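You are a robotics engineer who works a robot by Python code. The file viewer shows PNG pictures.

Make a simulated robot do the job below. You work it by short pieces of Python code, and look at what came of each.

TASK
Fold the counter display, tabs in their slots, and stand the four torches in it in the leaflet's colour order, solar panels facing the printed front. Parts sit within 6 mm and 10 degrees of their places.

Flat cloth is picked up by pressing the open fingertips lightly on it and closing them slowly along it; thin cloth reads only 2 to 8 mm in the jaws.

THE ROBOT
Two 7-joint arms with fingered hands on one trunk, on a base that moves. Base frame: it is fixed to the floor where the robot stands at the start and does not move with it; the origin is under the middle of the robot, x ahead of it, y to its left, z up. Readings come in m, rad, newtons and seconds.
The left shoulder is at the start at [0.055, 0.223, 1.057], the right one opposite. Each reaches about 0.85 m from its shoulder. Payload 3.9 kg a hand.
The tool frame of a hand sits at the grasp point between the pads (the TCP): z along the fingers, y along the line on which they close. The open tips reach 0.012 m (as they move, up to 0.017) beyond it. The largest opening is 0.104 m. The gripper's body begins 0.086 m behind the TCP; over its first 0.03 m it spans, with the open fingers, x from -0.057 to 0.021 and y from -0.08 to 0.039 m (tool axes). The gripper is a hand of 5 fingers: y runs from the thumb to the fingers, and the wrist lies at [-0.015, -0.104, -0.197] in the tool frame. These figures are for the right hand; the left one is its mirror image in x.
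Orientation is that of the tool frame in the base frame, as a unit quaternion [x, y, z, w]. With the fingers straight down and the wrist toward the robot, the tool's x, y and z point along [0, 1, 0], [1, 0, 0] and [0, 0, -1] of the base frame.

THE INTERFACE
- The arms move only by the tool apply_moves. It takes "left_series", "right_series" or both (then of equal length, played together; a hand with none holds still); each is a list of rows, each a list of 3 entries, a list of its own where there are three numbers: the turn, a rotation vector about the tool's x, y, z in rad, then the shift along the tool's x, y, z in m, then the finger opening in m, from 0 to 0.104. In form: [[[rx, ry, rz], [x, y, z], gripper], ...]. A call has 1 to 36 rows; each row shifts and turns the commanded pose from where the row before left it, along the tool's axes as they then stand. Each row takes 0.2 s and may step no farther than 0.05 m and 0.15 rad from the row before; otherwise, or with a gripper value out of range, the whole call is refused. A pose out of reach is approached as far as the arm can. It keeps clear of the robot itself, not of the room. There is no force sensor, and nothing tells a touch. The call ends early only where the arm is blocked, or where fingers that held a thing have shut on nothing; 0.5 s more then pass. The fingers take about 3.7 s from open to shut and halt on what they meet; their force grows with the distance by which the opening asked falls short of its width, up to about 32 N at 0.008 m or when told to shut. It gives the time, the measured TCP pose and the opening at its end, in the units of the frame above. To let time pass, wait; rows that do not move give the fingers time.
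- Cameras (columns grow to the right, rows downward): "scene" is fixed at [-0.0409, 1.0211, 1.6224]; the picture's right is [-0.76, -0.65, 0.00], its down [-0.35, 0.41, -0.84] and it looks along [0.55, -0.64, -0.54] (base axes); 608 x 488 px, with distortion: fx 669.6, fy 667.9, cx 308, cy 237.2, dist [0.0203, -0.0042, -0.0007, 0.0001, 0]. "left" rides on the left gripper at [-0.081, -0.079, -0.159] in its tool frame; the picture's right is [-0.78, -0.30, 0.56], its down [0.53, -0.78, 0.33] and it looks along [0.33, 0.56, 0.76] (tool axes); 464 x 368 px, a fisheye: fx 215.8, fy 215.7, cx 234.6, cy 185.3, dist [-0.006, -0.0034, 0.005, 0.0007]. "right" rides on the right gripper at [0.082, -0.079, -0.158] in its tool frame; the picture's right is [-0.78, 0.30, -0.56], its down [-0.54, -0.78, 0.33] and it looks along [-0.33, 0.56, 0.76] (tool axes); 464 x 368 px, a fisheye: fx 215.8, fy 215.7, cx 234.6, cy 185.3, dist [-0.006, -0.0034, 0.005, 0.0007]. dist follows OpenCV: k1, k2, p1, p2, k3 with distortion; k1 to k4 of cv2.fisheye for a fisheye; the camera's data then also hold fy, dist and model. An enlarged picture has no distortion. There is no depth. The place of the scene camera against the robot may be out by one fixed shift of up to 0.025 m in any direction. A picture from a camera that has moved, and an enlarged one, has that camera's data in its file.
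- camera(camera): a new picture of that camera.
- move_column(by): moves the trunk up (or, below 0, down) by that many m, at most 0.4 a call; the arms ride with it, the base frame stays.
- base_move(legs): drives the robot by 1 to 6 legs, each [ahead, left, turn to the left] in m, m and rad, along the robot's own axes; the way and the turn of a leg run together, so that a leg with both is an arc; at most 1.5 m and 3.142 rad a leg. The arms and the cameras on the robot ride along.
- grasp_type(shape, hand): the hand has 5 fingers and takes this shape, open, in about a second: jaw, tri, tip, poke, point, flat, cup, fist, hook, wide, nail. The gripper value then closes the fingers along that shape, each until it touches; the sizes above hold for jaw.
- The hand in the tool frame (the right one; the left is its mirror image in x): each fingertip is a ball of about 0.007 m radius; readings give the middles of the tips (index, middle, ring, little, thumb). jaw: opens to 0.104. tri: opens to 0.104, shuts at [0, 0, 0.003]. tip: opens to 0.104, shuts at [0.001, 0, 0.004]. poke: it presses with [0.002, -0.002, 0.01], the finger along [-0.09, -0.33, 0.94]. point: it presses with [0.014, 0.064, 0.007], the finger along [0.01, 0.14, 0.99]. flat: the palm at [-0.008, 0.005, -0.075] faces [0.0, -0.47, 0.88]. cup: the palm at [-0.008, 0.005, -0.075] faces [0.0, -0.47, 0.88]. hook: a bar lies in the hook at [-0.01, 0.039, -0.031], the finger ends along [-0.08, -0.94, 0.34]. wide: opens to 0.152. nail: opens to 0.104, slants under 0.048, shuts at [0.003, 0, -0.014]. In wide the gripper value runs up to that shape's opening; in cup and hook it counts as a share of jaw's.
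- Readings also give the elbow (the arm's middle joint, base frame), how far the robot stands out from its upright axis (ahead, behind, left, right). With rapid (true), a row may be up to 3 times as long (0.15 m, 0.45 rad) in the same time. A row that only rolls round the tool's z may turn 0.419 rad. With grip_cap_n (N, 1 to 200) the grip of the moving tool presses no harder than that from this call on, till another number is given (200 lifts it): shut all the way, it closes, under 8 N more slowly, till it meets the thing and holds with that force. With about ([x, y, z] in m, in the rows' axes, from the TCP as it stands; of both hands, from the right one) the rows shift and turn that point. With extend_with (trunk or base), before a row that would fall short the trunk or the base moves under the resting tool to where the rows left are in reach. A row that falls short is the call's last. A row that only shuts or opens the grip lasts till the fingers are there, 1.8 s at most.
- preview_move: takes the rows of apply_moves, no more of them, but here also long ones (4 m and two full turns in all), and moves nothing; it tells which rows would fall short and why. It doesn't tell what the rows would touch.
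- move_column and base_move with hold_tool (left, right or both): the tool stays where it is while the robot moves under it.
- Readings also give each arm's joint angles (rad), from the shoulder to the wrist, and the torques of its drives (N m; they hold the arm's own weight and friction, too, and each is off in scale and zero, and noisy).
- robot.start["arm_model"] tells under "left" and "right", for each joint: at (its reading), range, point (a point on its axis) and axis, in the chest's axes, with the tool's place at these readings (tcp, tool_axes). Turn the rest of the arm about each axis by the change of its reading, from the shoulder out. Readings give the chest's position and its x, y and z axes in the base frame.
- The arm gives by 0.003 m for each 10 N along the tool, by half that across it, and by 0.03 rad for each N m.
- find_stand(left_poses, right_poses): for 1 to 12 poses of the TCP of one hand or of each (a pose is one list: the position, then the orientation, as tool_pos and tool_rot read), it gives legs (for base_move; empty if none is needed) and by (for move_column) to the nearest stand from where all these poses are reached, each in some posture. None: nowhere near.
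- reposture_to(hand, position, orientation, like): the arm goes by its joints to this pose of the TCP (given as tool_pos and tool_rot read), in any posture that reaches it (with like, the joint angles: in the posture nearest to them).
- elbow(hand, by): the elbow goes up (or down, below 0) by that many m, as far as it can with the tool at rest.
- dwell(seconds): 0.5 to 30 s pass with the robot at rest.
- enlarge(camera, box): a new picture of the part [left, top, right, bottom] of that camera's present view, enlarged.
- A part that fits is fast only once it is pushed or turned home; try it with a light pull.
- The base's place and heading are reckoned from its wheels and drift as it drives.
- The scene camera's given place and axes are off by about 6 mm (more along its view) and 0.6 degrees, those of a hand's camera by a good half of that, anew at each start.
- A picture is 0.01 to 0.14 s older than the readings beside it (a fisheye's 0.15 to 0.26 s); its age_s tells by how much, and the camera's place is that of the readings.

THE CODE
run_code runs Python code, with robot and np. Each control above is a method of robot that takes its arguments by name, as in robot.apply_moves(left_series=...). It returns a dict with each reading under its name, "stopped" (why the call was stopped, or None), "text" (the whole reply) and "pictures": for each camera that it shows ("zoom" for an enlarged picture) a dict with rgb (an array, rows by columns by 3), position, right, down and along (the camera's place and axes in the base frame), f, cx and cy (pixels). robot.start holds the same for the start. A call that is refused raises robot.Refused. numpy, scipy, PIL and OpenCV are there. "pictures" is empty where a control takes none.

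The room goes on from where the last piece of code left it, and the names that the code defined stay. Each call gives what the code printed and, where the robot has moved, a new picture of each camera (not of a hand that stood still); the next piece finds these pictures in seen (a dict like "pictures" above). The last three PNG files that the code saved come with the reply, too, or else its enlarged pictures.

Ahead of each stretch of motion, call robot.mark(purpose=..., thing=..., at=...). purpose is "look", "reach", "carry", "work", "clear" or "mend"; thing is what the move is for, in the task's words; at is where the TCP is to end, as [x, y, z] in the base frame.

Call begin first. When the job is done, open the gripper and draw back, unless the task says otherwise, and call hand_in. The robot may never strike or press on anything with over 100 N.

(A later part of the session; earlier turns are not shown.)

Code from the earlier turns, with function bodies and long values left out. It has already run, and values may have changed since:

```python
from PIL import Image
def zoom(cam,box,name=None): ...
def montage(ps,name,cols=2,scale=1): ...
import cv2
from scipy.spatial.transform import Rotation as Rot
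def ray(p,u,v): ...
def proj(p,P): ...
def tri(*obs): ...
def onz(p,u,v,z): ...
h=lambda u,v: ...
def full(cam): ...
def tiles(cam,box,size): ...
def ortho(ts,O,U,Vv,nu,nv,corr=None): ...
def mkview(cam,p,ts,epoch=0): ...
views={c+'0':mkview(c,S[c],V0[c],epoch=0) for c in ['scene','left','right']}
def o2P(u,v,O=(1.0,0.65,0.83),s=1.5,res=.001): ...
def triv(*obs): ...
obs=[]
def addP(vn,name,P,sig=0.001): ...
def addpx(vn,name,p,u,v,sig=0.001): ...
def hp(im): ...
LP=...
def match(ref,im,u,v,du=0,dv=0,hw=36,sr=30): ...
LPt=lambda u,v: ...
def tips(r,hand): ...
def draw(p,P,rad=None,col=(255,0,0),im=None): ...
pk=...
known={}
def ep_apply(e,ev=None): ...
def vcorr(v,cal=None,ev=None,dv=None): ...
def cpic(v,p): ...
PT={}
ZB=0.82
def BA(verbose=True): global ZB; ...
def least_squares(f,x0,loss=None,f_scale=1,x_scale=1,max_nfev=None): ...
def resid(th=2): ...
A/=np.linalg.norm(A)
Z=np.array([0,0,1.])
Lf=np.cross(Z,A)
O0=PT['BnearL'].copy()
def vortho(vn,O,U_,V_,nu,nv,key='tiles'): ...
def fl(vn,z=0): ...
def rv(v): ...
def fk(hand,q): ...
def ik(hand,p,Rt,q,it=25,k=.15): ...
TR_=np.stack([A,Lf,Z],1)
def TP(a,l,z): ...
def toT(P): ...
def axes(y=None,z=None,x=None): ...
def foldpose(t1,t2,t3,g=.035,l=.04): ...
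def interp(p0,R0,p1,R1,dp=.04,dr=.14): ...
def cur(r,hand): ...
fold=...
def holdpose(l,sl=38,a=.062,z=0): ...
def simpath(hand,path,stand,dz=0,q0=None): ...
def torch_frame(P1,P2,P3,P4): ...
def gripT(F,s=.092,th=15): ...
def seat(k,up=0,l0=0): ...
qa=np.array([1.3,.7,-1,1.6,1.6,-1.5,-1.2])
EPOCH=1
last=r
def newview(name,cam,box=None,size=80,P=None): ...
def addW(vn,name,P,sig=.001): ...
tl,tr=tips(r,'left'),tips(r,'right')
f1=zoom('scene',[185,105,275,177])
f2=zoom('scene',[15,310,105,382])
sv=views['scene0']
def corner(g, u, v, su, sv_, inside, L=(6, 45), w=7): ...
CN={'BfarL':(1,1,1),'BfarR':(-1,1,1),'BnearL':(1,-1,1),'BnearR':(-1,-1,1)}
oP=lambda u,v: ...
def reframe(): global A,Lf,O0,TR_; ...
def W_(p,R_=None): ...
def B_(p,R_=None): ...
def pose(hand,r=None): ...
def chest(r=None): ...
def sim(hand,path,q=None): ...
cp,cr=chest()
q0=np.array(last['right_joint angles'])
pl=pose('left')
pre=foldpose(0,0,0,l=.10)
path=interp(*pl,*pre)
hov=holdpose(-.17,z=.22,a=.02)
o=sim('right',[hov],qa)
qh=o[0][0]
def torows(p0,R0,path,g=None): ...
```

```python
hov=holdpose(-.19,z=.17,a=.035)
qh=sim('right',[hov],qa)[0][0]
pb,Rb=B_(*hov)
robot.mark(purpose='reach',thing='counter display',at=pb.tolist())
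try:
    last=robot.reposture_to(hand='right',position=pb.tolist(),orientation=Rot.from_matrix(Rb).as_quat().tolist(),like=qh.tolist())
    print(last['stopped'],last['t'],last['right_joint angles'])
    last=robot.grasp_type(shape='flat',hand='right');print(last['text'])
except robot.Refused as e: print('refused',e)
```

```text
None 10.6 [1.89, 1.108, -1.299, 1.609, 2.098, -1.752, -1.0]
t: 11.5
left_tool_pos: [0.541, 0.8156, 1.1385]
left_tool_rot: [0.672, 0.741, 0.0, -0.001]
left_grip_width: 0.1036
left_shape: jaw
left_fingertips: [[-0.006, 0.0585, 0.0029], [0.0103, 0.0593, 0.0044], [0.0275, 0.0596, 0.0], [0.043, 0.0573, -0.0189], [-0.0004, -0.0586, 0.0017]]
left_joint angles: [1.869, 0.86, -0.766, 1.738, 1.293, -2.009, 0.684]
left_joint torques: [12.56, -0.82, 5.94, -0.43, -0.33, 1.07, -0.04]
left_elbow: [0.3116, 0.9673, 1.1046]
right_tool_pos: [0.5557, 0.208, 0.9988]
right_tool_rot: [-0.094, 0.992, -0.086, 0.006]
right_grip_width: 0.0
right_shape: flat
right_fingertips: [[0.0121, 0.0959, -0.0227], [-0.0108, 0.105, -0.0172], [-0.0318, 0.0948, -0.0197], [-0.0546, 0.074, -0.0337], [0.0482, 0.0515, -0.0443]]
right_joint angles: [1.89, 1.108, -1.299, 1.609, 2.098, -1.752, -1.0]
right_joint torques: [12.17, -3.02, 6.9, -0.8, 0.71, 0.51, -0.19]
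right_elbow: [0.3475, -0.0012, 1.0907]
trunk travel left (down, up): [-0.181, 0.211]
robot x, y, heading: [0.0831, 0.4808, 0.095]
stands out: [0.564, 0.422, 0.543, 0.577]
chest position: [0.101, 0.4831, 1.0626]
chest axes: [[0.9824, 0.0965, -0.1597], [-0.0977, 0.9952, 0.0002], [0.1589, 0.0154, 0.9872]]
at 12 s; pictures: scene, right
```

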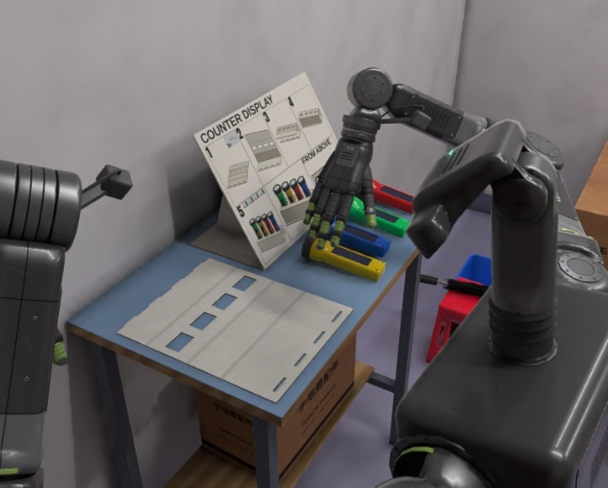

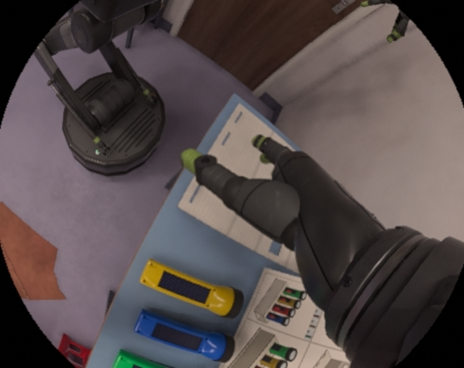

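```python
MID=np.array([-.0108,.105,-.0172])
def holdpose(l,z=0,a=.058,sl=31,yaw=7,roll=6):
    s=np.radians(sl+61.9)
    R_=rv(-Z*np.radians(yaw))@axes(x=-A,z=Lf*np.cos(s)-Z*np.sin(s))@rv([0,np.radians(roll),0])
    return TP(a,l,z+.007)-R_@MID,R_
hp_=holdpose(-.240)
print([toT(hp_[0]+hp_[1]@t) for t in last['right_fingertips']],toT(hp_[0]+hp_[1]@[-.008,.005,-.075]))
pre=foldpose(0,0,0,l=.09)
CMD={}
def go(left=None,right=None,gl=None,gr=None,show=True,fresh=False,**kw):
    global last
    n=max(len(left or []),len(right or []));ser={}
    for hand,path,g in [('left',left,gl),('right',right,gr)]:
        if path:
            path=list(path)+[path[-1]]*(n-len(path))
            ser[hand]=torows(*(pose(hand) if fresh or hand not in CMD else CMD[hand]),path,g)
    for i in range(0,n,36):
        last=robot.apply_moves(**{h_+'_series':s[i:i+36] for h_,s in ser.items()},**kw)
        if last['stopped']: print('STOPPED',last['stopped']);print(last['text'][:600]);break
    for hand,path in [('left',left),('right',right)]:
        if path:
            if last['stopped']: CMD.pop(hand,None)
            else: CMD[hand]=(path[-1][0],path[-1][1])
    if show:
        for hand in ['left','right']: rep(hand)
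    return not last['stopped']
def rep(hand):
    p,R_=pose(hand);s=f"{hand} t={last['t']} T{toT(p)} w={last[hand+'_grip_width']}"
    if hand in CMD: s+=f" err mm {((p-CMD[hand][0])@TR_*1000).round(1)} deg {np.degrees(Rot.from_matrix(R_@CMD[hand][1].T).as_rotvec()@TR_).round(2)}"
    print(s);print('   q',last[hand+'_joint angles'],'tq',last[hand+'_joint torques']);print('   tips',last[hand+'_fingertips'])
def smooth(p0,R0,p1,R1,n,via=None):
    w=Rot.from_matrix(R1@R0.T).as_rotvec();out=[]
    for k in range(1,n+1):
        u=k/n;s=.5*u+.5*(3*u*u-2*u**3)
        p=p0+(p1-p0)*s if via is None else (1-s)**2*p0+2*s*(1-s)*via+s*s*p1
        out.append((p,rv(w*s)@R0))
    return out
robot.mark(purpose='reach',thing='counter display',at=B_(pre[0]).tolist())
last=robot.grasp_type(shape='tri',hand='left');print(last['left_fingertips'])
Lp=smooth(*pose('left'),*pre,20);Rp=smooth(*pose('right'),*holdpose(-.240,z=.008),20)
print(robot.preview_move(left_series=torows(*pose('left'),Lp,.03),right_series=torows(*pose('right'),Rp,.104))['text'])
```

```text
[array([ 0.0349, -0.2459,  0.0153]), array([ 0.058, -0.24 ,  0.007]), array([ 0.0777, -0.2527,  0.0078]), array([ 0.0992, -0.2757,  0.0204]), array([-0.0037, -0.2846,  0.0428])] [ 0.0494 -0.3366  0.0698]
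[[-0.008, 0.0583, 0.0023], [0.0091, 0.0593, 0.0032], [0.0249, -0.0081, -0.0511], [0.0373, -0.0106, -0.056], [-0.0004, -0.0586, 0.0017]]
every row is in reach
left fingertips at the last pose, as now bent (base frame): [[0.768, 0.64, 0.764], [0.752, 0.636, 0.763], [0.726, 0.687, 0.83], [0.713, 0.69, 0.832], [0.76, 0.639, 0.881]]
right fingertips at the last pose, as now bent (base frame): [[0.564, 0.262, 0.847], [0.584, 0.273, 0.839], [0.608, 0.266, 0.842], [0.632, 0.245, 0.85], [0.539, 0.222, 0.874]]
at 12 s; pictures: scene, right
```

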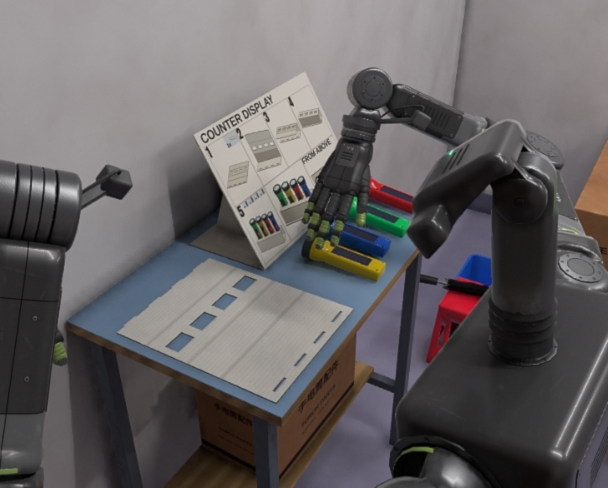

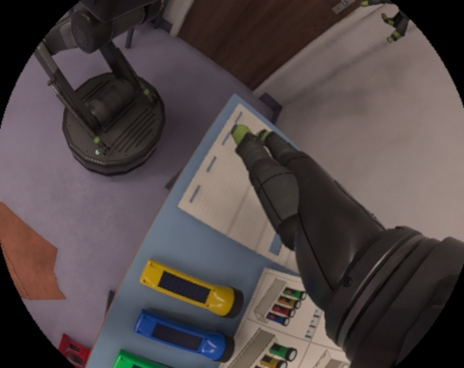

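```python
print(last['text']);print(robot.preview_move(right_series=[[[0,0,0],[0,0,0],.104]])['text'])
montage([zoom('scene',[280,130,420,270]),zoom('left',[120,130,300,310])],'a.png')
```

```text
t: 12.4
left_tool_pos: [0.541, 0.8156, 1.1385]
left_tool_rot: [0.672, 0.741, 0.0, -0.001]
left_grip_width: 0.102
left_shape: tri
left_fingertips: [[-0.008, 0.0583, 0.0023], [0.0091, 0.0593, 0.0032], [0.0249, -0.0081, -0.0511], [0.0373, -0.0106, -0.056], [-0.0004, -0.0586, 0.0017]]
left_joint angles: [1.869, 0.86, -0.766, 1.738, 1.293, -2.009, 0.684]
left_joint torques: [12.45, -1.05, 5.65, -0.63, -0.33, 1.06, -0.1]
left_elbow: [0.3116, 0.9673, 1.1046]
right_tool_pos: [0.5558, 0.208, 0.9987]
right_tool_rot: [-0.094, 0.992, -0.086, 0.006]
right_grip_width: 0.096
right_shape: flat
right_fingertips: [[0.0124, 0.0959, -0.0251], [-0.0107, 0.1061, -0.0202], [-0.033, 0.0959, -0.024], [-0.0544, 0.0749, -0.0336], [0.0417, 0.056, -0.0468]]
right_joint angles: [1.89, 1.108, -1.299, 1.609, 2.098, -1.752, -1.0]
right_joint torques: [12.14, -2.77, 7.32, -0.42, 0.67, 0.42, -0.17]
right_elbow: [0.3493, -0.0021, 1.0928]
trunk travel left (down, up): [-0.181, 0.211]
robot x, y, heading: [0.0831, 0.4808, 0.095]
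stands out: [0.564, 0.422, 0.543, 0.577]
chest position: [0.101, 0.4831, 1.0626]
chest axes: [[0.9824, 0.0965, -0.1597], [-0.0977, 0.9952, 0.0003], [0.1589, 0.0153, 0.9872]]
every row is in reach
right fingertips at the last pose, as now bent (base frame): [[0.527, 0.303, 1.007], [0.547, 0.316, 1.0], [0.571, 0.312, 1.005], [0.596, 0.296, 1.019], [0.505, 0.263, 1.035]]
at 12 s; pictures: scene, a.png
```

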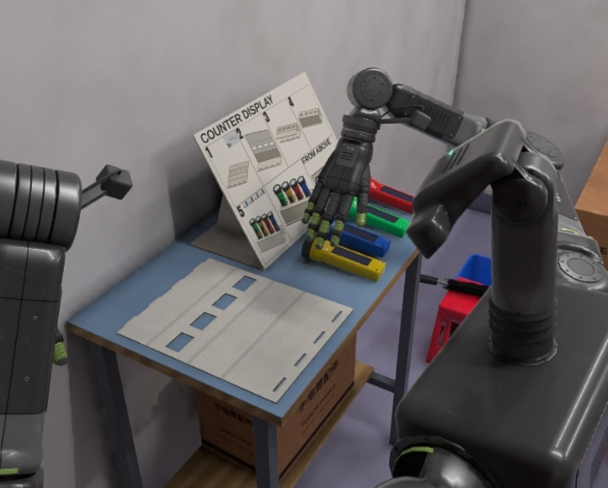

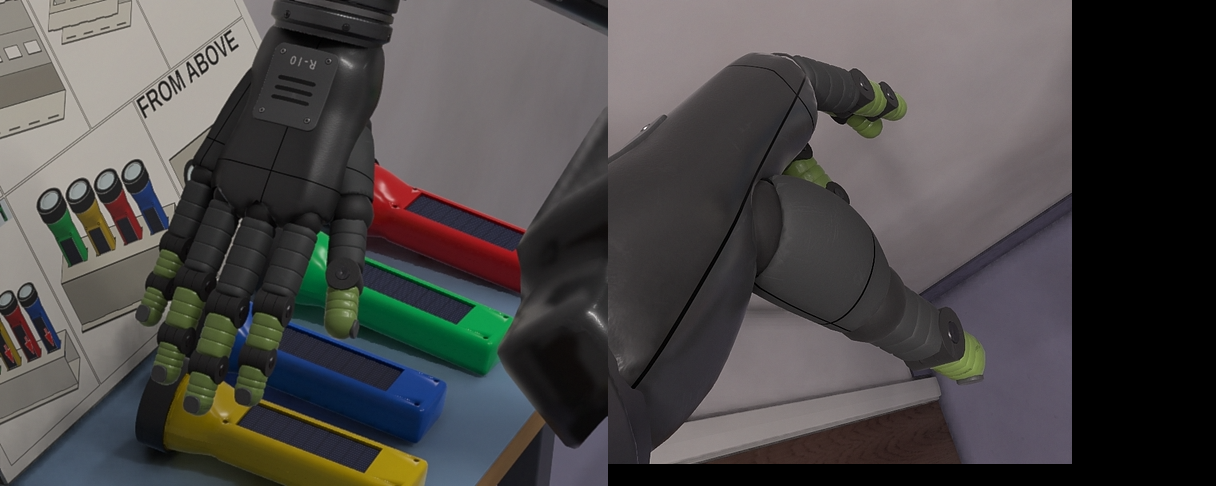

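```python
MID=np.array([-.0107,.1061,-.0202])
HK=dict(sl=26,roll=6,yaw=7,a=.057)
hp_=holdpose(-.241,**HK)
print([toT(hp_[0]+hp_[1]@t) for t in last['right_fingertips']],toT(hp_[0]+hp_[1]@[-.008,.005,-.075]))
Rp=smooth(*pose('right'),*holdpose(-.241,z=.008,**HK),20)
go(left=Lp,right=Rp,gl=.03,gr=.104)
```

```text
[array([ 0.0334, -0.2486,  0.0139]), array([ 0.057, -0.241,  0.007]), array([ 0.0782, -0.2539,  0.0081]), array([ 0.0977, -0.2777,  0.0146]), array([ 0.0018, -0.2858,  0.0371])] [ 0.0475 -0.3436  0.058 ]
left t=17.8 T[0.2993 0.0898 0.0004] w=0.0317 err mm [-1.7 -0.2  1.9] deg [-0.17 -0.07  0.01]
   q [1.346, 0.323, -0.892, 0.571, 1.845, -1.374, 1.672] tq [18.54, 0.49, 4.57, 6.16, 0.7, 0.25, 0.01]
   tips [[-0.009, 0.0227, 0.0044], [0.0082, 0.0227, 0.0045], [0.0247, -0.0078, -0.0553], [0.036, -0.0087, -0.0621], [0.0003, -0.0225, 0.003]]
right t=17.8 T[ 0.0319 -0.3439 -0.0082] w=0.096 err mm [ 0.4  0.1 -0.4] deg [-0.1  -0.08 -0.28]
   q [1.464, 1.196, -1.367, 1.424, 2.168, -1.443, -1.342] tq [12.08, 2.12, 7.32, 0.62, 0.96, 0.11, -0.2]
   tips [[0.0124, 0.0959, -0.0251], [-0.0107, 0.1061, -0.0202], [-0.033, 0.0959, -0.024], [-0.054, 0.0742, -0.0345], [0.04, 0.0558, -0.0469]]
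at 18 s; pictures: scene, right, left
```

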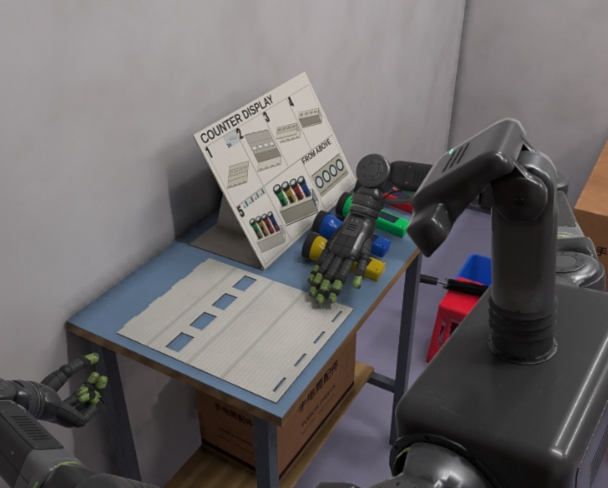

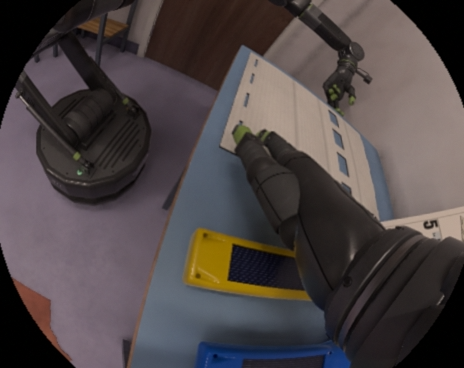

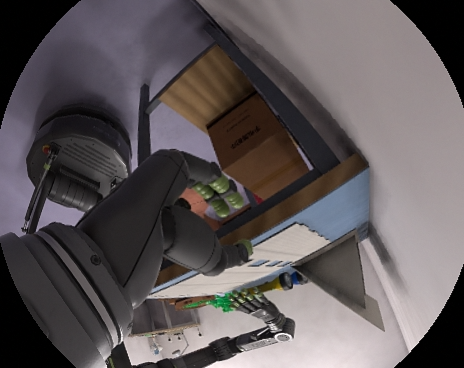

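```python
def zat(vn,P,size=40):
    v=views[vn];cam=v['cam'];u,w=proj(cpic(v,v['pic']),P)[0];H,Wd=v['pic']['rgb'].shape[:2]
    sx,sy=(size,size*.8) if cam=='scene' else (size,size)
    x0=int(np.clip(u-sx/2,0,Wd-sx));y0=int(np.clip(w-sy/2,0,H-sy))
    return zoom(cam,[x0,y0,int(x0+sx),int(y0+sy)])
newview('right2','right');newview('left2','left');r2=last
def crops(items,name,hw=40,sc=4,cols=4):
    out=[];info=[]
    for vn,n,P,size in items:
        p=zat(vn,P,size);u,v=proj(cpic(views[vn],p),P)[0]
        M=np.array([[1/sc,0,u-hw],[0,1/sc,v-hw]]);im=cv2.warpAffine(p['rgb'],M,(2*hw*sc,2*hw*sc),flags=cv2.INTER_CUBIC|cv2.WARP_INVERSE_MAP)
        im=np.clip(im*(200/max(np.percentile(im,99),1)),0,255).astype(np.uint8)
        cv2.circle(im,(hw*sc,hw*sc),2,(255,0,0),-1);cv2.putText(im,f'{vn} {n} {np.linalg.norm(P-p["position"])/p["f"]/sc*1000:.3f}mm/px',(3,14),0,.45,(255,255,0));im[:,-1]=0;im[-1]=0
        out.append(im);info.append((vn,n,p,M,2*hw*sc,cols))
    montage(out,name,cols=cols);return info
def pick(info,k,X,Y,sig=.001,add=True):
    vn,n,p,M,S_,cols=info[k];u,v=M@[X-(k%cols)*S_,Y-(k//cols)*S_,1]
    if add: addpx(vn,n,p,u,v,sig)
    return ray(cpic(views[vn],p),u,v)
I=crops([('right2',n,PT[n],55) for n in ['BnearR','BnearL','TnearL','BfarL','Bh1d','Bh2c']]+[('left2',n,PT[n],55) for n in ['BfarL','BfarR','TfarL','BnearL','Bh4b','TnearL']],'a.png')
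tl,tr=tips(last,'left'),tips(last,'right')
f1=zat('scene0',W_(tl[0]),90);f2=zat('scene0',W_(tr[0]),90);f3=zat('right2',W_(tl[0]),50)
Wm=lambda T:np.array([W_(t) for t in T])
montage([draw(cpic(sv,f1),Wm(tl),.007),draw(cpic(sv,f2),Wm(tr),.007),draw(cpic(views['right2'],f3),Wm(tl),.007)],'b.png',cols=3)
```

```text
at 18 s; pictures: a.png, b.png
```

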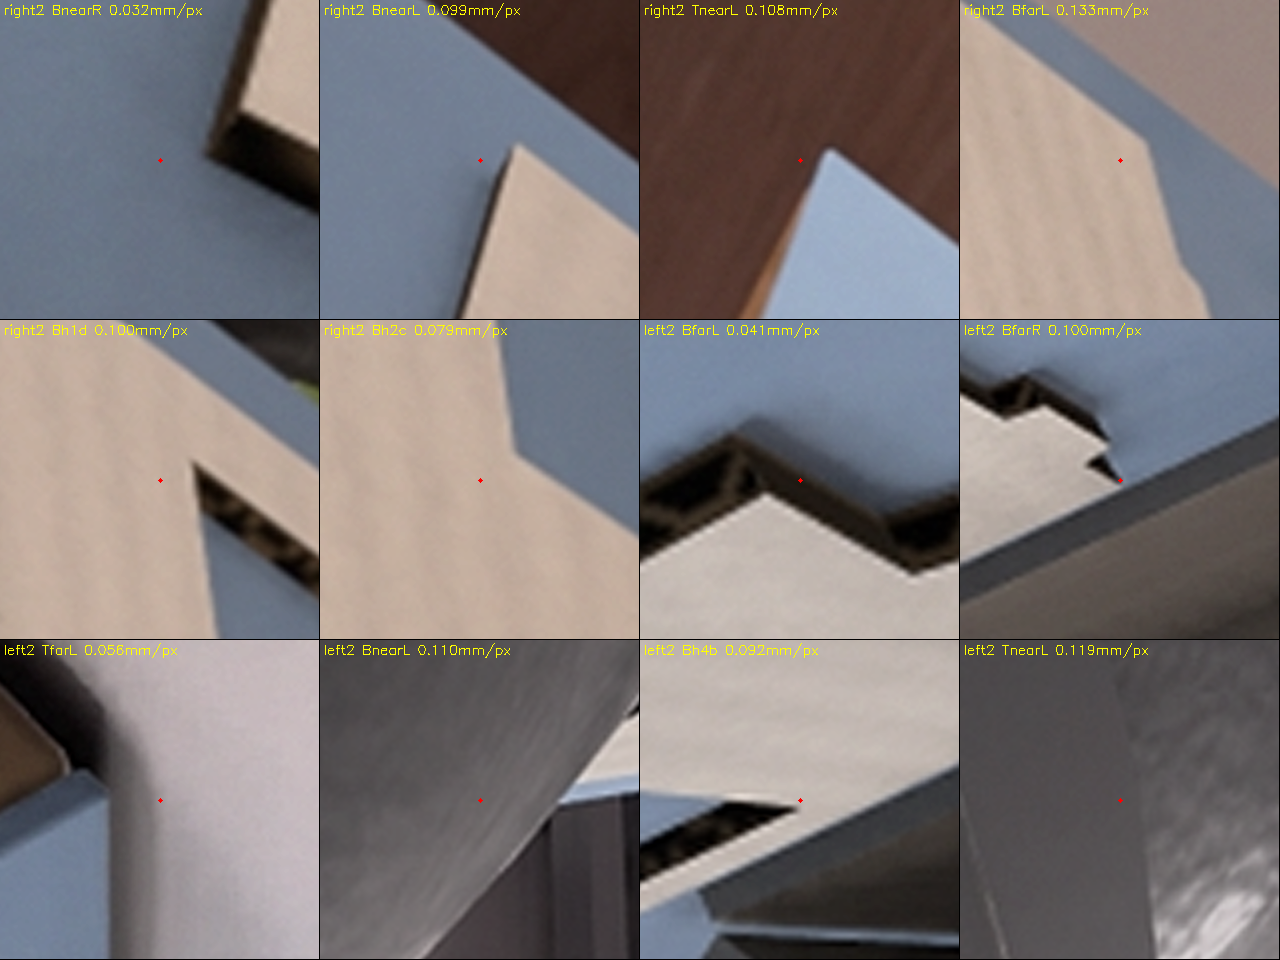

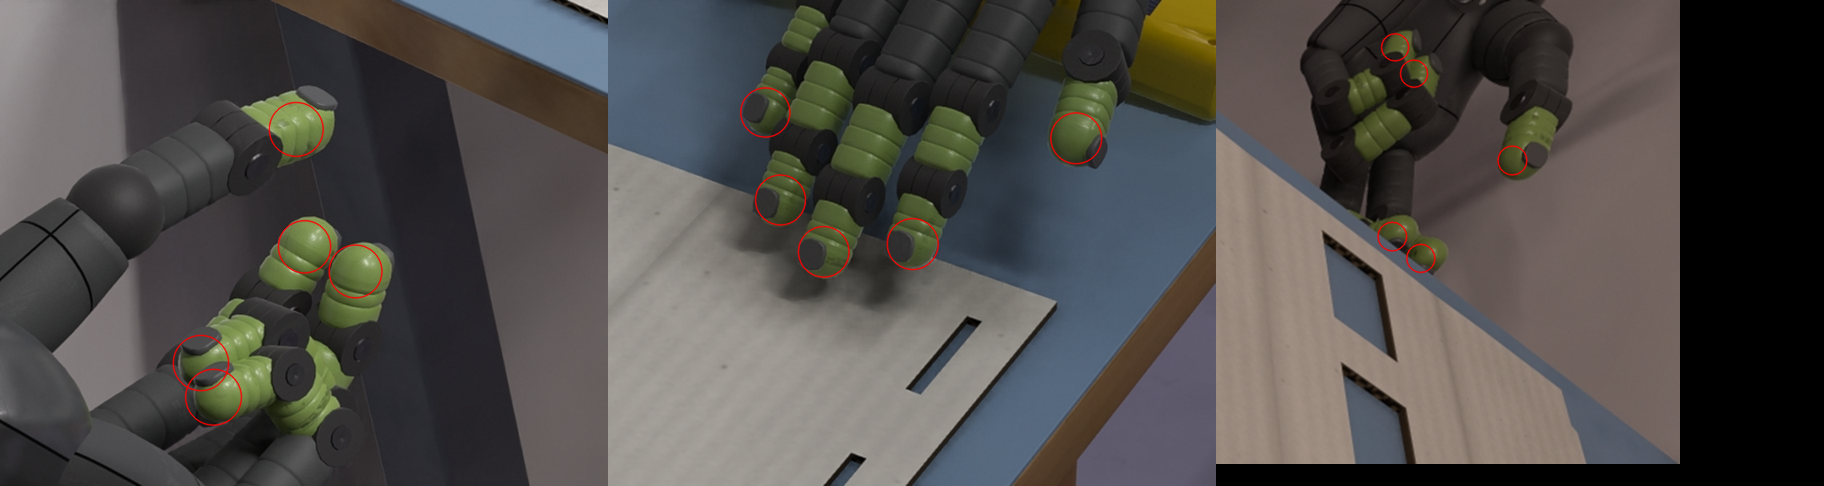

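```python
for k,(X,Y) in {0:(239,110),1:(516,143),2:(828,146),3:(1147,141),4:(191,460),5:(514,453),6:(766,492),7:(1121,482),10:(801,808)}.items(): pick(I,k,X,Y,.0007)
for i in range(5): known[f'Fl2_{i}']=(tl[i],1); known[f'Fr2_{i}']=(tr[i],1)
for n,p,u,v in [('Fl2_0',f1,359,270),('Fl2_1',f1,308,244),('Fl2_4',f1,307,122),('Fr2_0',f2,912-608,241),('Fr2_1',f2,823-608,250),('Fr2_2',f2,778-608,198),('Fr2_4',f2,1077-608,136)]: addpx('scene0',n,p,u,v,.0008)
BA();resid();reframe();print(A,O0)
for n in ['BfarL','BfarR','BnearR','Bh1a','Bh1d','Bh4b','TfarL','TnearL']: print(n,toT(PT[n]))
rep('left');rep('right')
```

```text
rms 0.8194784679574431 ZB 0.8227762254357098 +- 0.0004529198180863519 {'scene': array([-0.0104,  0.0142,  0.001 , -0.006 ,  0.0031,  0.001 ]), 'left': array([ 0.0008, -0.0023, -0.0022, -0.0065,  0.0057,  0.003 ]), 'right': array([ 0.0025, -0.0015, -0.0048, -0.0018, -0.0034, -0.0058])} {0: array([0., 0., 0.]), 1: array([-0.0004,  0.005 , -0.0026])} [0.0016 0.0014 0.0012 0.0011 0.0013 0.0011 0.0005 0.0005 0.0006 0.0012 0.0011 0.0011 0.0005 0.0006 0.0006 0.0013 0.0011 0.001 ]
scene0 Fl2_0 15.1 [10.6611  6.8344  7.179 ]
scene0 Fl2_1 14.0 [-9.8576 -6.0989 -6.7465]
scene0 Fl2_4 2.6 [ 0.7181  2.3019 -0.4352]
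[0.9831 0.1831 0.    ] [0.4811 0.5022 0.8228]
BfarL [0.333  0.0001 0.    ]
BfarR [ 0.333  -0.2692 -0.0001]
BnearR [-0.0002 -0.2691 -0.    ]
Bh1a [ 0.2348 -0.0135  0.    ]
Bh1d [ 0.2058 -0.0134  0.    ]
Bh4b [ 0.2348 -0.2556  0.    ]
TfarL [ 0.4396  0.0187 -0.0021]
TnearL [-0.0218  0.019  -0.0027]
left t=17.8 T[ 0.2998  0.0883 -0.0005] w=0.0317 err mm [-1.5 -1.6  1.9] deg [-0.17 -0.07 -0.04]
   q [1.346, 0.323, -0.892, 0.571, 1.845, -1.374, 1.672] tq [18.54, 0.49, 4.57, 6.16, 0.7, 0.25, 0.01]
   tips [[-0.009, 0.0227, 0.0044], [0.0082, 0.0227, 0.0045], [0.0247, -0.0078, -0.0553], [0.036, -0.0087, -0.0621], [0.0003, -0.0225, 0.003]]
right t=17.8 T[ 0.0318 -0.345  -0.0091] w=0.096 err mm [ 0.2 -1.  -0.4] deg [-0.1  -0.08 -0.34]
   q [1.464, 1.196, -1.367, 1.424, 2.168, -1.443, -1.342] tq [12.08, 2.12, 7.32, 0.62, 0.96, 0.11, -0.2]
   tips [[0.0124, 0.0959, -0.0251], [-0.0107, 0.1061, -0.0202], [-0.033, 0.0959, -0.024], [-0.054, 0.0742, -0.0345], [0.04, 0.0558, -0.0469]]
at 18 s; pictures: none, as the robot has not moved
```

```python
obs[:]=[(v,{'Fl2_0':'Fl2_1','Fl2_1':'Fl2_0'}.get(n,n),d,s) for v,n,d,s in obs]
BA();reframe()
Rz_,t_=ep_apply(1,np.array([-0.0007,0.0057,-0.0016]))
CMDB={h_:(Rz_.T@(p-t_),Rz_.T@R_) for h_,(p,R_) in CMD.items()}
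def cmd(hand): return W_(*CMDB[hand]) if hand in CMDB else pose(hand)
def go(left=None,right=None,gl=None,gr=None,show=True,fresh=False,**kw):
    global last
    n=max(len(left or []),len(right or []));ser={}
    for hand,path,g in [('left',left,gl),('right',right,gr)]:
        if path:
            path=list(path)+[path[-1]]*(n-len(path))
            ser[hand]=torows(*(pose(hand) if fresh else cmd(hand)),path,g)
    for i in range(0,n,36):
        last=robot.apply_moves(**{h_+'_series':s[i:i+36] for h_,s in ser.items()},**kw)
        if last['stopped']: print('STOPPED',last['stopped']);print(last['text'][:600]);break
    for hand,path in [('left',left),('right',right)]:
        if path:
            if last['stopped']: CMDB.pop(hand,None)
            else: CMDB[hand]=B_(path[-1][0],path[-1][1])
    if show:
        for hand in (['left','right'] if show is True else [show]): rep(hand)
    return not last['stopped']
def rep(hand):
    p,R_=pose(hand);c=cmd(hand);s=f"{hand} t={last['t']} T{toT(p)} w={last[hand+'_grip_width']}"
    s+=f" err mm {((p-c[0])@TR_*1000).round(1)} deg {np.degrees(Rot.from_matrix(R_@c[1].T).as_rotvec()@TR_).round(2)}"
    print(s);print('   q',last[hand+'_joint angles'],'tq',last[hand+'_joint torques']);print('   tips',last[hand+'_fingertips'])
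def force(hand,r0,r1,pt=(0,0,0)):
    P,R_,ax,pts_=fk(hand,r1[hand+'_joint angles']);J=np.cross(ax,P+R_@np.array(pt)-pts_)
    w=1/np.array([.4,.4,.25,.25,.06,.06,.04]);d=np.array(r1[hand+'_joint torques'])-np.array(r0[hand+'_joint torques'])
    return -(chest(r1)[1]@np.linalg.lstsq(J*w[:,None],d*w,rcond=None)[0])@TR_
robot.mark(purpose='work',thing='counter display',at=B_(holdpose(-.241,z=-.003,**HK)[0]).tolist())
go(right=smooth(*cmd('right'),*holdpose(-.241,z=-.003,**HK),4),gr=.104,show='right')
print(force('right',r2,last,MID));print(toT(Wm(tips(last,'right'))))
```

```text
rms 0.347511346157372 ZB 0.8227894099650312 +- 0.00044168023453506076 {'scene': array([-0.0103,  0.0141,  0.0008, -0.006 ,  0.003 ,  0.0011]), 'left': array([ 0.0008, -0.0023, -0.0022, -0.0064,  0.0056,  0.003 ]), 'right': array([ 0.0026, -0.0015, -0.0048, -0.0018, -0.0034, -0.0057])} {0: array([0., 0., 0.]), 1: array([-0.0005,  0.005 , -0.0025])} [0.0016 0.0013 0.0012 0.0011 0.0013 0.001  0.0005 0.0005 0.0006 0.0012 0.0011 0.0011 0.0005 0.0006 0.0006 0.0013 0.0011 0.001 ]
right t=19.1 T[ 0.0321 -0.3428 -0.0185] w=0.096 err mm [0.6 1.2 0.4] deg [ 0.23 -0.13 -0.49]
   q [1.442, 1.19, -1.367, 1.417, 2.169, -1.426, -1.36] tq [10.76, 1.29, 7.06, 0.7, 0.7, 0.19, -0.19]
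   tips [[0.0124, 0.0959, -0.0251], [-0.0105, 0.1079, -0.0213], [-0.0328, 0.0984, -0.0241], [-0.054, 0.0742, -0.0345], [0.04, 0.0558, -0.0469]]
[-0.4078 -1.0884  1.9706]
[[ 0.0348 -0.2476  0.0117]
 [ 0.0586 -0.2384  0.006 ]
 [ 0.0796 -0.2507  0.0061]
 [ 0.0984 -0.2779  0.0133]
 [ 0.0044 -0.285   0.0345]]
at 19 s; pictures: scene, right, left
```

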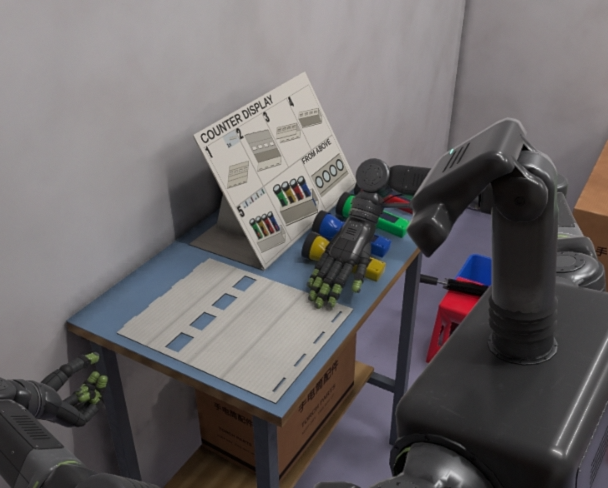

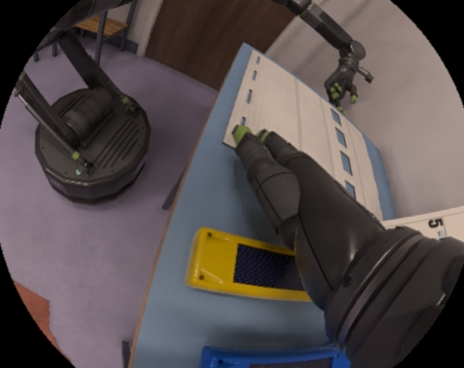

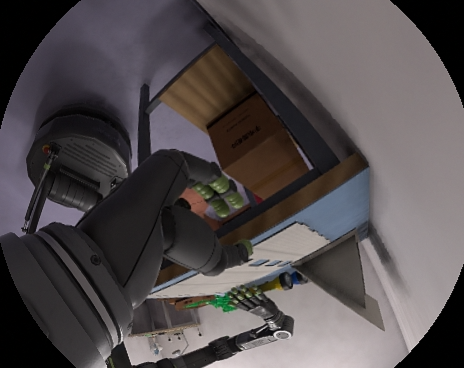

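```python
e=holdpose(-.241+.049,z=-.005,**HK);s0=holdpose(-.240,z=-.005,**HK)
robot.mark(purpose='work',thing='counter display',at=B_(e[0]).tolist())
go(right=[s0]+smooth(*s0,*e,9),gr=.104,show='right')
print(force('right',r2,last,MID));print(toT(Wm(tips(last,'right'))))
def sceneortho(name='a.png'):
    v=newview('sc','scene',P=np.array([TP(a,l,0) for a in (-.02,.35) for l in (.07,-.27)]),size=110)
    im=vortho('sc',TP(.36,.08,0),-Lf*.0004,-A*.0004,900,1000)
    Image.fromarray(im).save(name);return im
im=sceneortho()
```

```text
right t=21.7 T[ 0.0327 -0.2936 -0.0191] w=0.096 err mm [1.2 1.4 1.8] deg [ 0.89 -0.35 -0.53]
   q [1.422, 1.169, -1.351, 1.545, 2.145, -1.335, -1.241] tq [9.72, 1.51, 5.84, 0.96, 0.2, 0.11, -0.16]
   tips [[0.0124, 0.0959, -0.0251], [-0.0098, 0.1054, -0.0197], [-0.0313, 0.0988, -0.0242], [-0.0551, 0.075, -0.0343], [0.04, 0.0558, -0.0469]]
[-0.5942 -1.8101  4.8416]
[[ 0.0354 -0.1987  0.0122]
 [ 0.058  -0.1917  0.0051]
 [ 0.0788 -0.2013  0.007 ]
 [ 0.1001 -0.2284  0.0134]
 [ 0.0049 -0.2364  0.0345]]
at 22 s; pictures: scene, right, a.png
```

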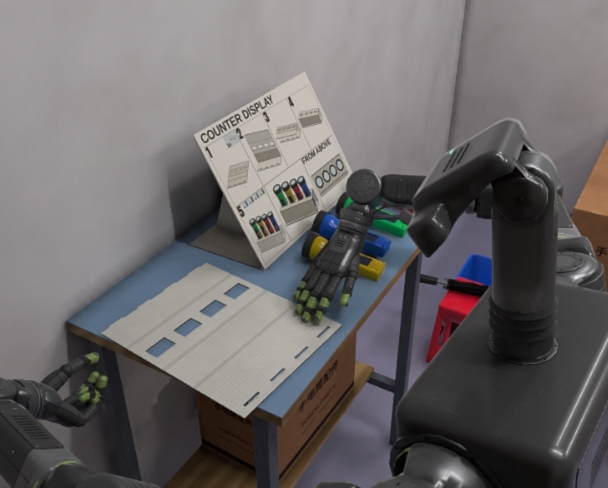

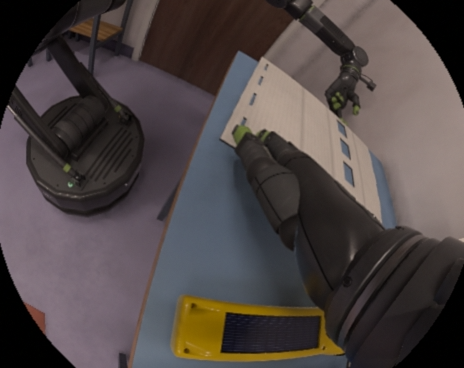

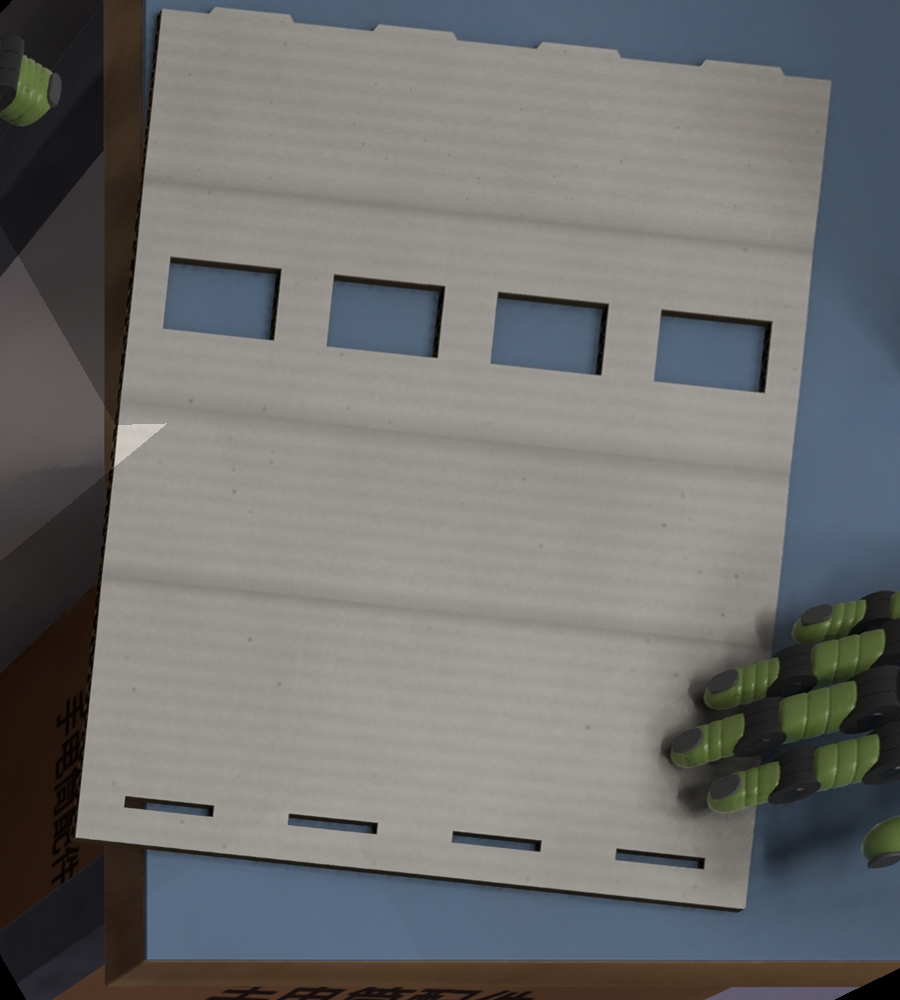

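```python
def fitblank(px,model):
    Pt=np.array([[.36-v*.0004,.08-u*.0004] for u,v in px]);M=np.array(model,float)
    a,b=M-M.mean(0),Pt-Pt.mean(0);th=np.arctan2((a[:,0]*b[:,1]-a[:,1]*b[:,0]).sum(),(a*b).sum())
    R2=rv([0,0,th])[:2,:2];o=Pt.mean(0)-R2@M.mean(0);print('blank',o,np.degrees(th),'res',np.abs(M@R2.T+o-Pt).max())
    return np.array([o[0],o[1],th])
MC=[(0,0),(.333,0),(.333,-.269),(0,-.269)]
BK=fitblank([(76,838),(162,9),(831,80),(745,908)],MC)
def KP(a,l,z,bk=None):
    bk=BK if bk is None else bk;return TP(bk[0],bk[1],0)+TR_@rv([0,0,bk[2]])@np.array([a,l,z])
def KR(bk=None):
    bk=BK if bk is None else bk;return TR_@rv([0,0,bk[2]])
ph=np.radians(28);zt=-Lf*np.cos(ph)-Z*np.sin(ph);Rt=axes(x=-A,z=zt);TH=np.array([0,-.0355,.004])
t0_=KP(.300,-.018,0);piv=TP(.068,-.196,0);print(toT(t0_))
def thumbpose(ang,z): return piv+rv(Z*np.radians(ang))@(t0_-piv)+Z*(z+.007)-Rt@TH,Rt
e=thumbpose(0,.006);c=cmd('left')
path=smooth(*c,*e,9,via=(c[0]+e[0])/2+Lf*.012+Z*.008)
for p,R_ in path: print(toT(p+R_@TH),toT(p+R_@[0,.0355,.005]))
print(toT(thumbpose(7,0)[0]+Rt@TH),sim('left',[e,thumbpose(7,0)]))
robot.mark(purpose='reach',thing='counter display',at=B_(e[0]).tolist())
go(left=path,gl=.056,show='left');r3=last
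print(toT(Wm(tips(last,'left'))))
montage([zat('scene0',t0_,110)],'a.png')
```

```text
blank [0.0249 0.0497] -5.961530943052867 res 0.00033119153029353976
[0.3214 0.0006 0.    ]
[0.3028 0.0799 0.033 ] [ 0.3028  0.0814 -0.038 ]
[0.3049 0.0731 0.0325] [ 0.3049  0.0782 -0.0383]
[0.3073 0.0643 0.0313] [ 0.3073  0.0736 -0.0391]
[0.31   0.0539 0.0294] [ 0.31    0.0677 -0.0403]
[0.3128 0.0422 0.0266] [ 0.3128  0.0608 -0.042 ]
[0.3154 0.0301 0.0231] [ 0.3155  0.0531 -0.0441]
[0.3179 0.0184 0.0194] [ 0.3179  0.0454 -0.0463]
[0.3199 0.0082 0.0158] [ 0.3199  0.0384 -0.0485]
[0.3214 0.0006 0.013 ] [ 0.3214  0.0331 -0.0502]
[0.2955 0.03   0.007 ] [(array([ 1.611 , -0.0981, -1.0727,  0.0349,  1.4849, -1.3914,  1.7272]), 0.0153, 0.0, array([-0.0021,  0.1949,  0.2072])), (array([ 2.7761, -0.4014, -0.7141,  0.0349,  1.8263, -1.5374, -0.1685]), 1.6113, 0.0, array([-0.1977,  0.121 ,  0.4997]))]
left t=23.9 T[ 0.3155  0.0337 -0.0113] w=0.0548 err mm [-5.9 12.8  5.2] deg [-4.23  0.07 -0.31]
   q [1.587, -0.009, -1.096, 0.148, 1.587, -1.395, 1.733] tq [20.39, -0.22, 1.8, 4.67, 0.43, 0.28, -0.09]
   tips [[-0.0088, 0.0344, 0.0035], [0.0091, 0.0343, 0.0043], [0.0247, -0.0078, -0.0553], [0.036, -0.0087, -0.0621], [0.0002, -0.036, 0.0027]]
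[[ 0.3243  0.0443 -0.0442]
 [ 0.3064  0.0436 -0.0444]
 [ 0.2911  0.0812  0.0182]
 [ 0.2798  0.0872  0.0217]
 [ 0.3152  0.0167  0.0206]]
at 24 s; pictures: scene, left, a.png
```

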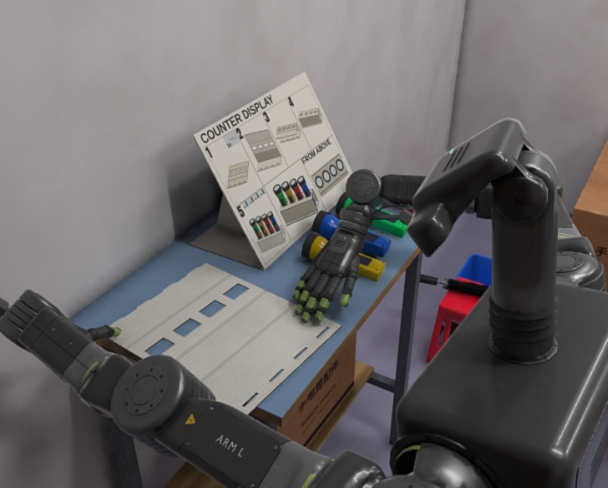

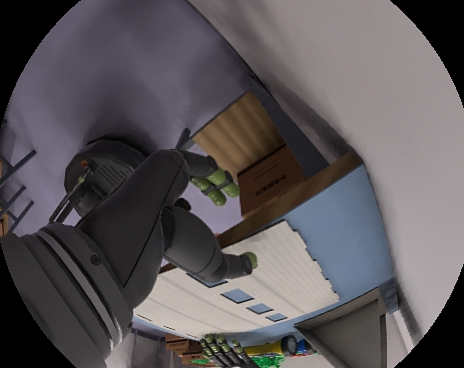

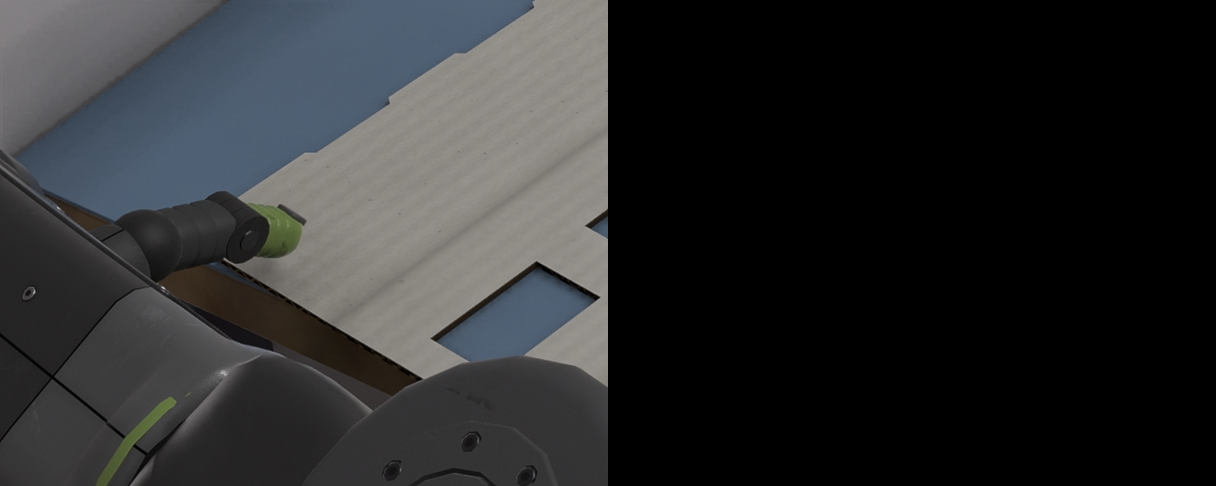

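```python
print(last['text'][:500]);print([k for k in last])
print(robot.preview_move(left_series=[[[0,0,0],[0,0,0],.056]])['text']);print(tips(last,'left'))
CMDB.pop('left')
Rt=rv(Z*np.radians(15))@axes(x=-A,z=-Lf*np.cos(np.radians(30))-Z*np.sin(np.radians(30)));TH=np.array([0,-.036,.003])
for x in [thumbpose(0,0),thumbpose(7,0)]: print(toT(x[0]+np.array(last['left_fingertips'])@x[1].T))
print(sim('left',[thumbpose(0,0),thumbpose(7,0)],q=np.array([1.346, 0.323, -0.892, 0.571, 1.845, -1.374, 1.672])))
c=cmd('left');e=thumbpose(0,-.002)
path=smooth(*c,*thumbpose(0,.005),4)+[thumbpose(0,.001),e]
print(robot.preview_move(left_series=torows(*c,path+[thumbpose(7,0)],.056))['text'])
```

```text
t: 23.9
left_tool_pos: [0.7853, 0.5899, 0.8115]
left_tool_rot: [-0.076, 0.834, -0.544, 0.049]
left_grip_width: 0.0548
left_shape: tri
left_fingertips: [[-0.0088, 0.0344, 0.0035], [0.0091, 0.0343, 0.0043], [0.0247, -0.0078, -0.0553], [0.036, -0.0087, -0.0621], [0.0002, -0.036, 0.0027]]
left_joint angles: [1.587, -0.009, -1.096, 0.148, 1.587, -1.395, 1.733]
left_joint torques: [20.39, -0.22, 1.8, 4.67, 0.43, 0.28, -0.09]
left_elbow: [0.4454, 0.7193, 1.0192]
left hand out of reach, approached as fa
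['stopped', 'text', 't', 'left_tool_pos', 'left_tool_rot', 'left_grip_width', 'left_shape', 'left_fingertips', 'left_joint angles', 'left_joint torques', 'left_elbow', 'left hand out of reach, approached as far as the arm can', 'right_tool_pos', 'right_tool_rot', 'right_grip_width', 'right_shape', 'right_fingertips', 'right_joint angles', 'right_joint torques', 'right_elbow', "left joints allow a turn about the tool's z of", 'trunk travel left (down, up)', 'robot x, y, heading', 'stands out', 'chest position', 'chest axes', 'pictures']
every row is in reach
left fingertips at the last pose, as now bent (base frame): [[0.792, 0.602, 0.779], [0.774, 0.599, 0.779], [0.751, 0.632, 0.841], [0.74, 0.636, 0.845], [0.788, 0.573, 0.845]]
[[0.792  0.602  0.7786]
 [0.7745 0.598  0.7784]
 [0.7525 0.6321 0.841 ]
 [0.7403 0.6359 0.8445]
 [0.7882 0.5732 0.8434]]
[[ 0.3209  0.0365 -0.0542]
 [ 0.3038  0.0311 -0.0545]
 [ 0.2808  0.0566  0.0117]
 [ 0.2685  0.0589  0.0159]
 [ 0.3211  0.0008  0.0071]]
[[ 0.295   0.0659 -0.0542]
 [ 0.2779  0.0605 -0.0545]
 [ 0.255   0.086   0.0117]
 [ 0.2426  0.0883  0.0159]
 [ 0.2953  0.0302  0.0071]]
[(array([ 1.4925,  0.1344, -1.1605,  0.636 ,  1.4183, -1.3123,  2.3344]), 0.0, 0.54, array([0.0015, 0.2699, 0.1671])), (array([ 1.4284,  0.3085, -1.151 ,  0.9423,  1.4007, -1.3376,  2.4574]), 0.0, 0.54, array([-0.0075,  0.3273,  0.1498]))]
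every row is in reach
left fingertips at the last pose, as now bent (base frame): [[0.759, 0.618, 0.769], [0.743, 0.61, 0.769], [0.715, 0.63, 0.835], [0.703, 0.63, 0.839], [0.766, 0.583, 0.831]]
at 24 s; pictures: scene
```

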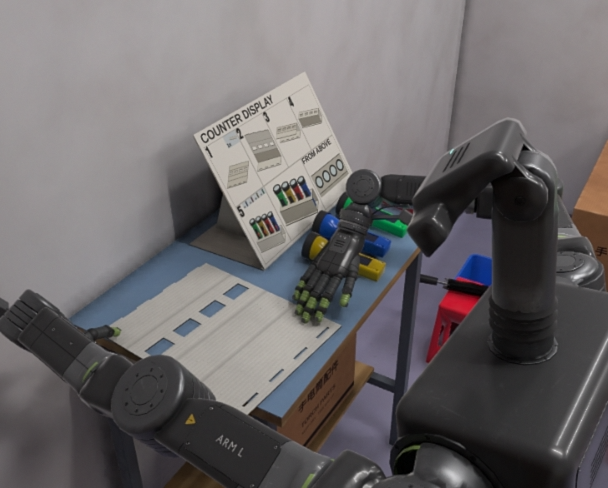

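```python
_go=go
def go(**kw):
    ok=_go(**kw)
    for k in last:
        if 'reach' in k or 'block' in k or 'short' in k:
            print('!!',k,last[k]);ok=False
            for h_ in ['left','right']:
                if h_ in k: CMDB.pop(h_,None)
    return ok
robot.mark(purpose='reach',thing='counter display',at=B_(e[0]).tolist())
go(left=path,gl=.056,show='left')
print(force('left',r3,last,TH));print(toT(Wm(tips(last,'left'))))
montage([zat('scene0',t0_,110),zoom('left',[200,200,320,320])],'a.png')
```

```text
left t=25.6 T[ 0.3154  0.0213 -0.0244] w=0.0557 err mm [-0.7  0.8  0.3] deg [-0.07  0.1   0.13]
   q [1.511, 0.154, -1.232, 0.665, 1.484, -1.29, 2.356] tq [18.08, -0.68, 4.81, 4.03, 0.13, 0.59, -0.05]
   tips [[-0.0088, 0.0344, 0.0035], [0.0091, 0.0343, 0.0043], [0.0247, -0.0078, -0.0553], [0.036, -0.0087, -0.0621], [0.0, -0.0368, 0.0024]]
[-2.1013  0.5796  0.5165]
[[ 0.3201  0.0372 -0.056 ]
 [ 0.303   0.0318 -0.0562]
 [ 0.2801  0.0573  0.01  ]
 [ 0.2678  0.0596  0.0142]
 [ 0.3208  0.0015  0.0063]]
at 26 s; pictures: scene, left, a.png
```

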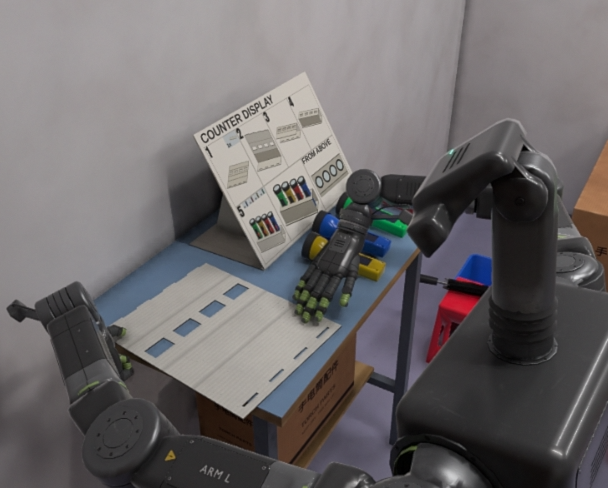

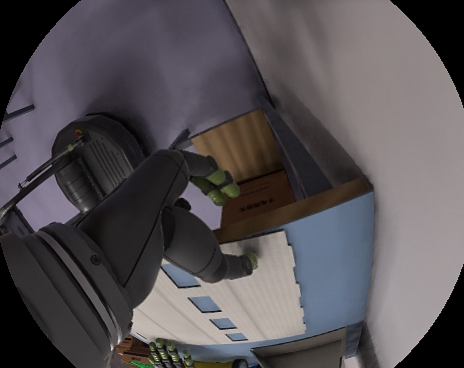

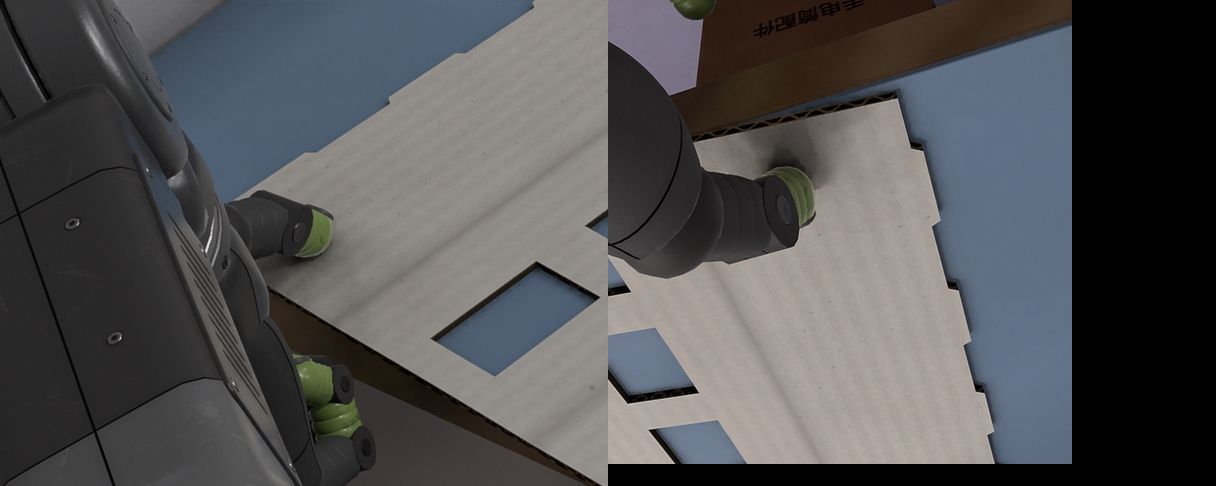

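```python
path=[thumbpose(0,-.0035)]+[thumbpose(a,-.004) for a in [.5,1.4,2.6,3.9,5.2,6.3,7.1,7.5]]+[thumbpose(7.5,.004)]
robot.mark(purpose='work',thing='counter display',at=B_(path[-1][0]).tolist())
go(left=path,gl=.056)
print(toT(Wm(tips(last,'left'))));print(toT(Wm(tips(last,'right'))))
im=sceneortho()
```

```text
left t=28.3 T[ 0.2877  0.0523 -0.0172] w=0.0549 err mm [-0.5  0.4  1.5] deg [-0.08  0.24 -0.08]
   q [1.464, 0.339, -1.223, 0.984, 1.463, -1.316, 2.491] tq [18.47, -0.18, 6.77, 3.15, 0.2, 0.76, -0.1]
   tips [[-0.0088, 0.0344, 0.0035], [0.0091, 0.0343, 0.0043], [0.0247, -0.0078, -0.0553], [0.036, -0.0087, -0.0621], [0.0011, -0.0346, 0.0027]]
right t=28.3 T[ 0.0329 -0.2936 -0.0188] w=0.096 err mm [1.4 1.4 2.1] deg [ 1.02 -0.37 -0.3 ]
   q [1.424, 1.169, -1.351, 1.545, 2.147, -1.337, -1.241] tq [9.47, 2.18, 5.74, 0.45, 0.16, 0.13, -0.21]
   tips [[0.0124, 0.0959, -0.0251], [-0.0108, 0.1058, -0.0192], [-0.0315, 0.0974, -0.0238], [-0.0555, 0.0753, -0.0364], [0.04, 0.0558, -0.0469]]
[[ 0.2925  0.0682 -0.0488]
 [ 0.2754  0.0629 -0.049 ]
 [ 0.2527  0.0885  0.0173]
 [ 0.2404  0.0909  0.0215]
 [ 0.2919  0.0331  0.0114]]
[[ 0.0352 -0.1988  0.0127]
 [ 0.0588 -0.1914  0.005 ]
 [ 0.0786 -0.2026  0.0071]
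 [ 0.1007 -0.2282  0.016 ]
 [ 0.0049 -0.2367  0.0349]]
at 28 s; pictures: scene, left, a.png
```

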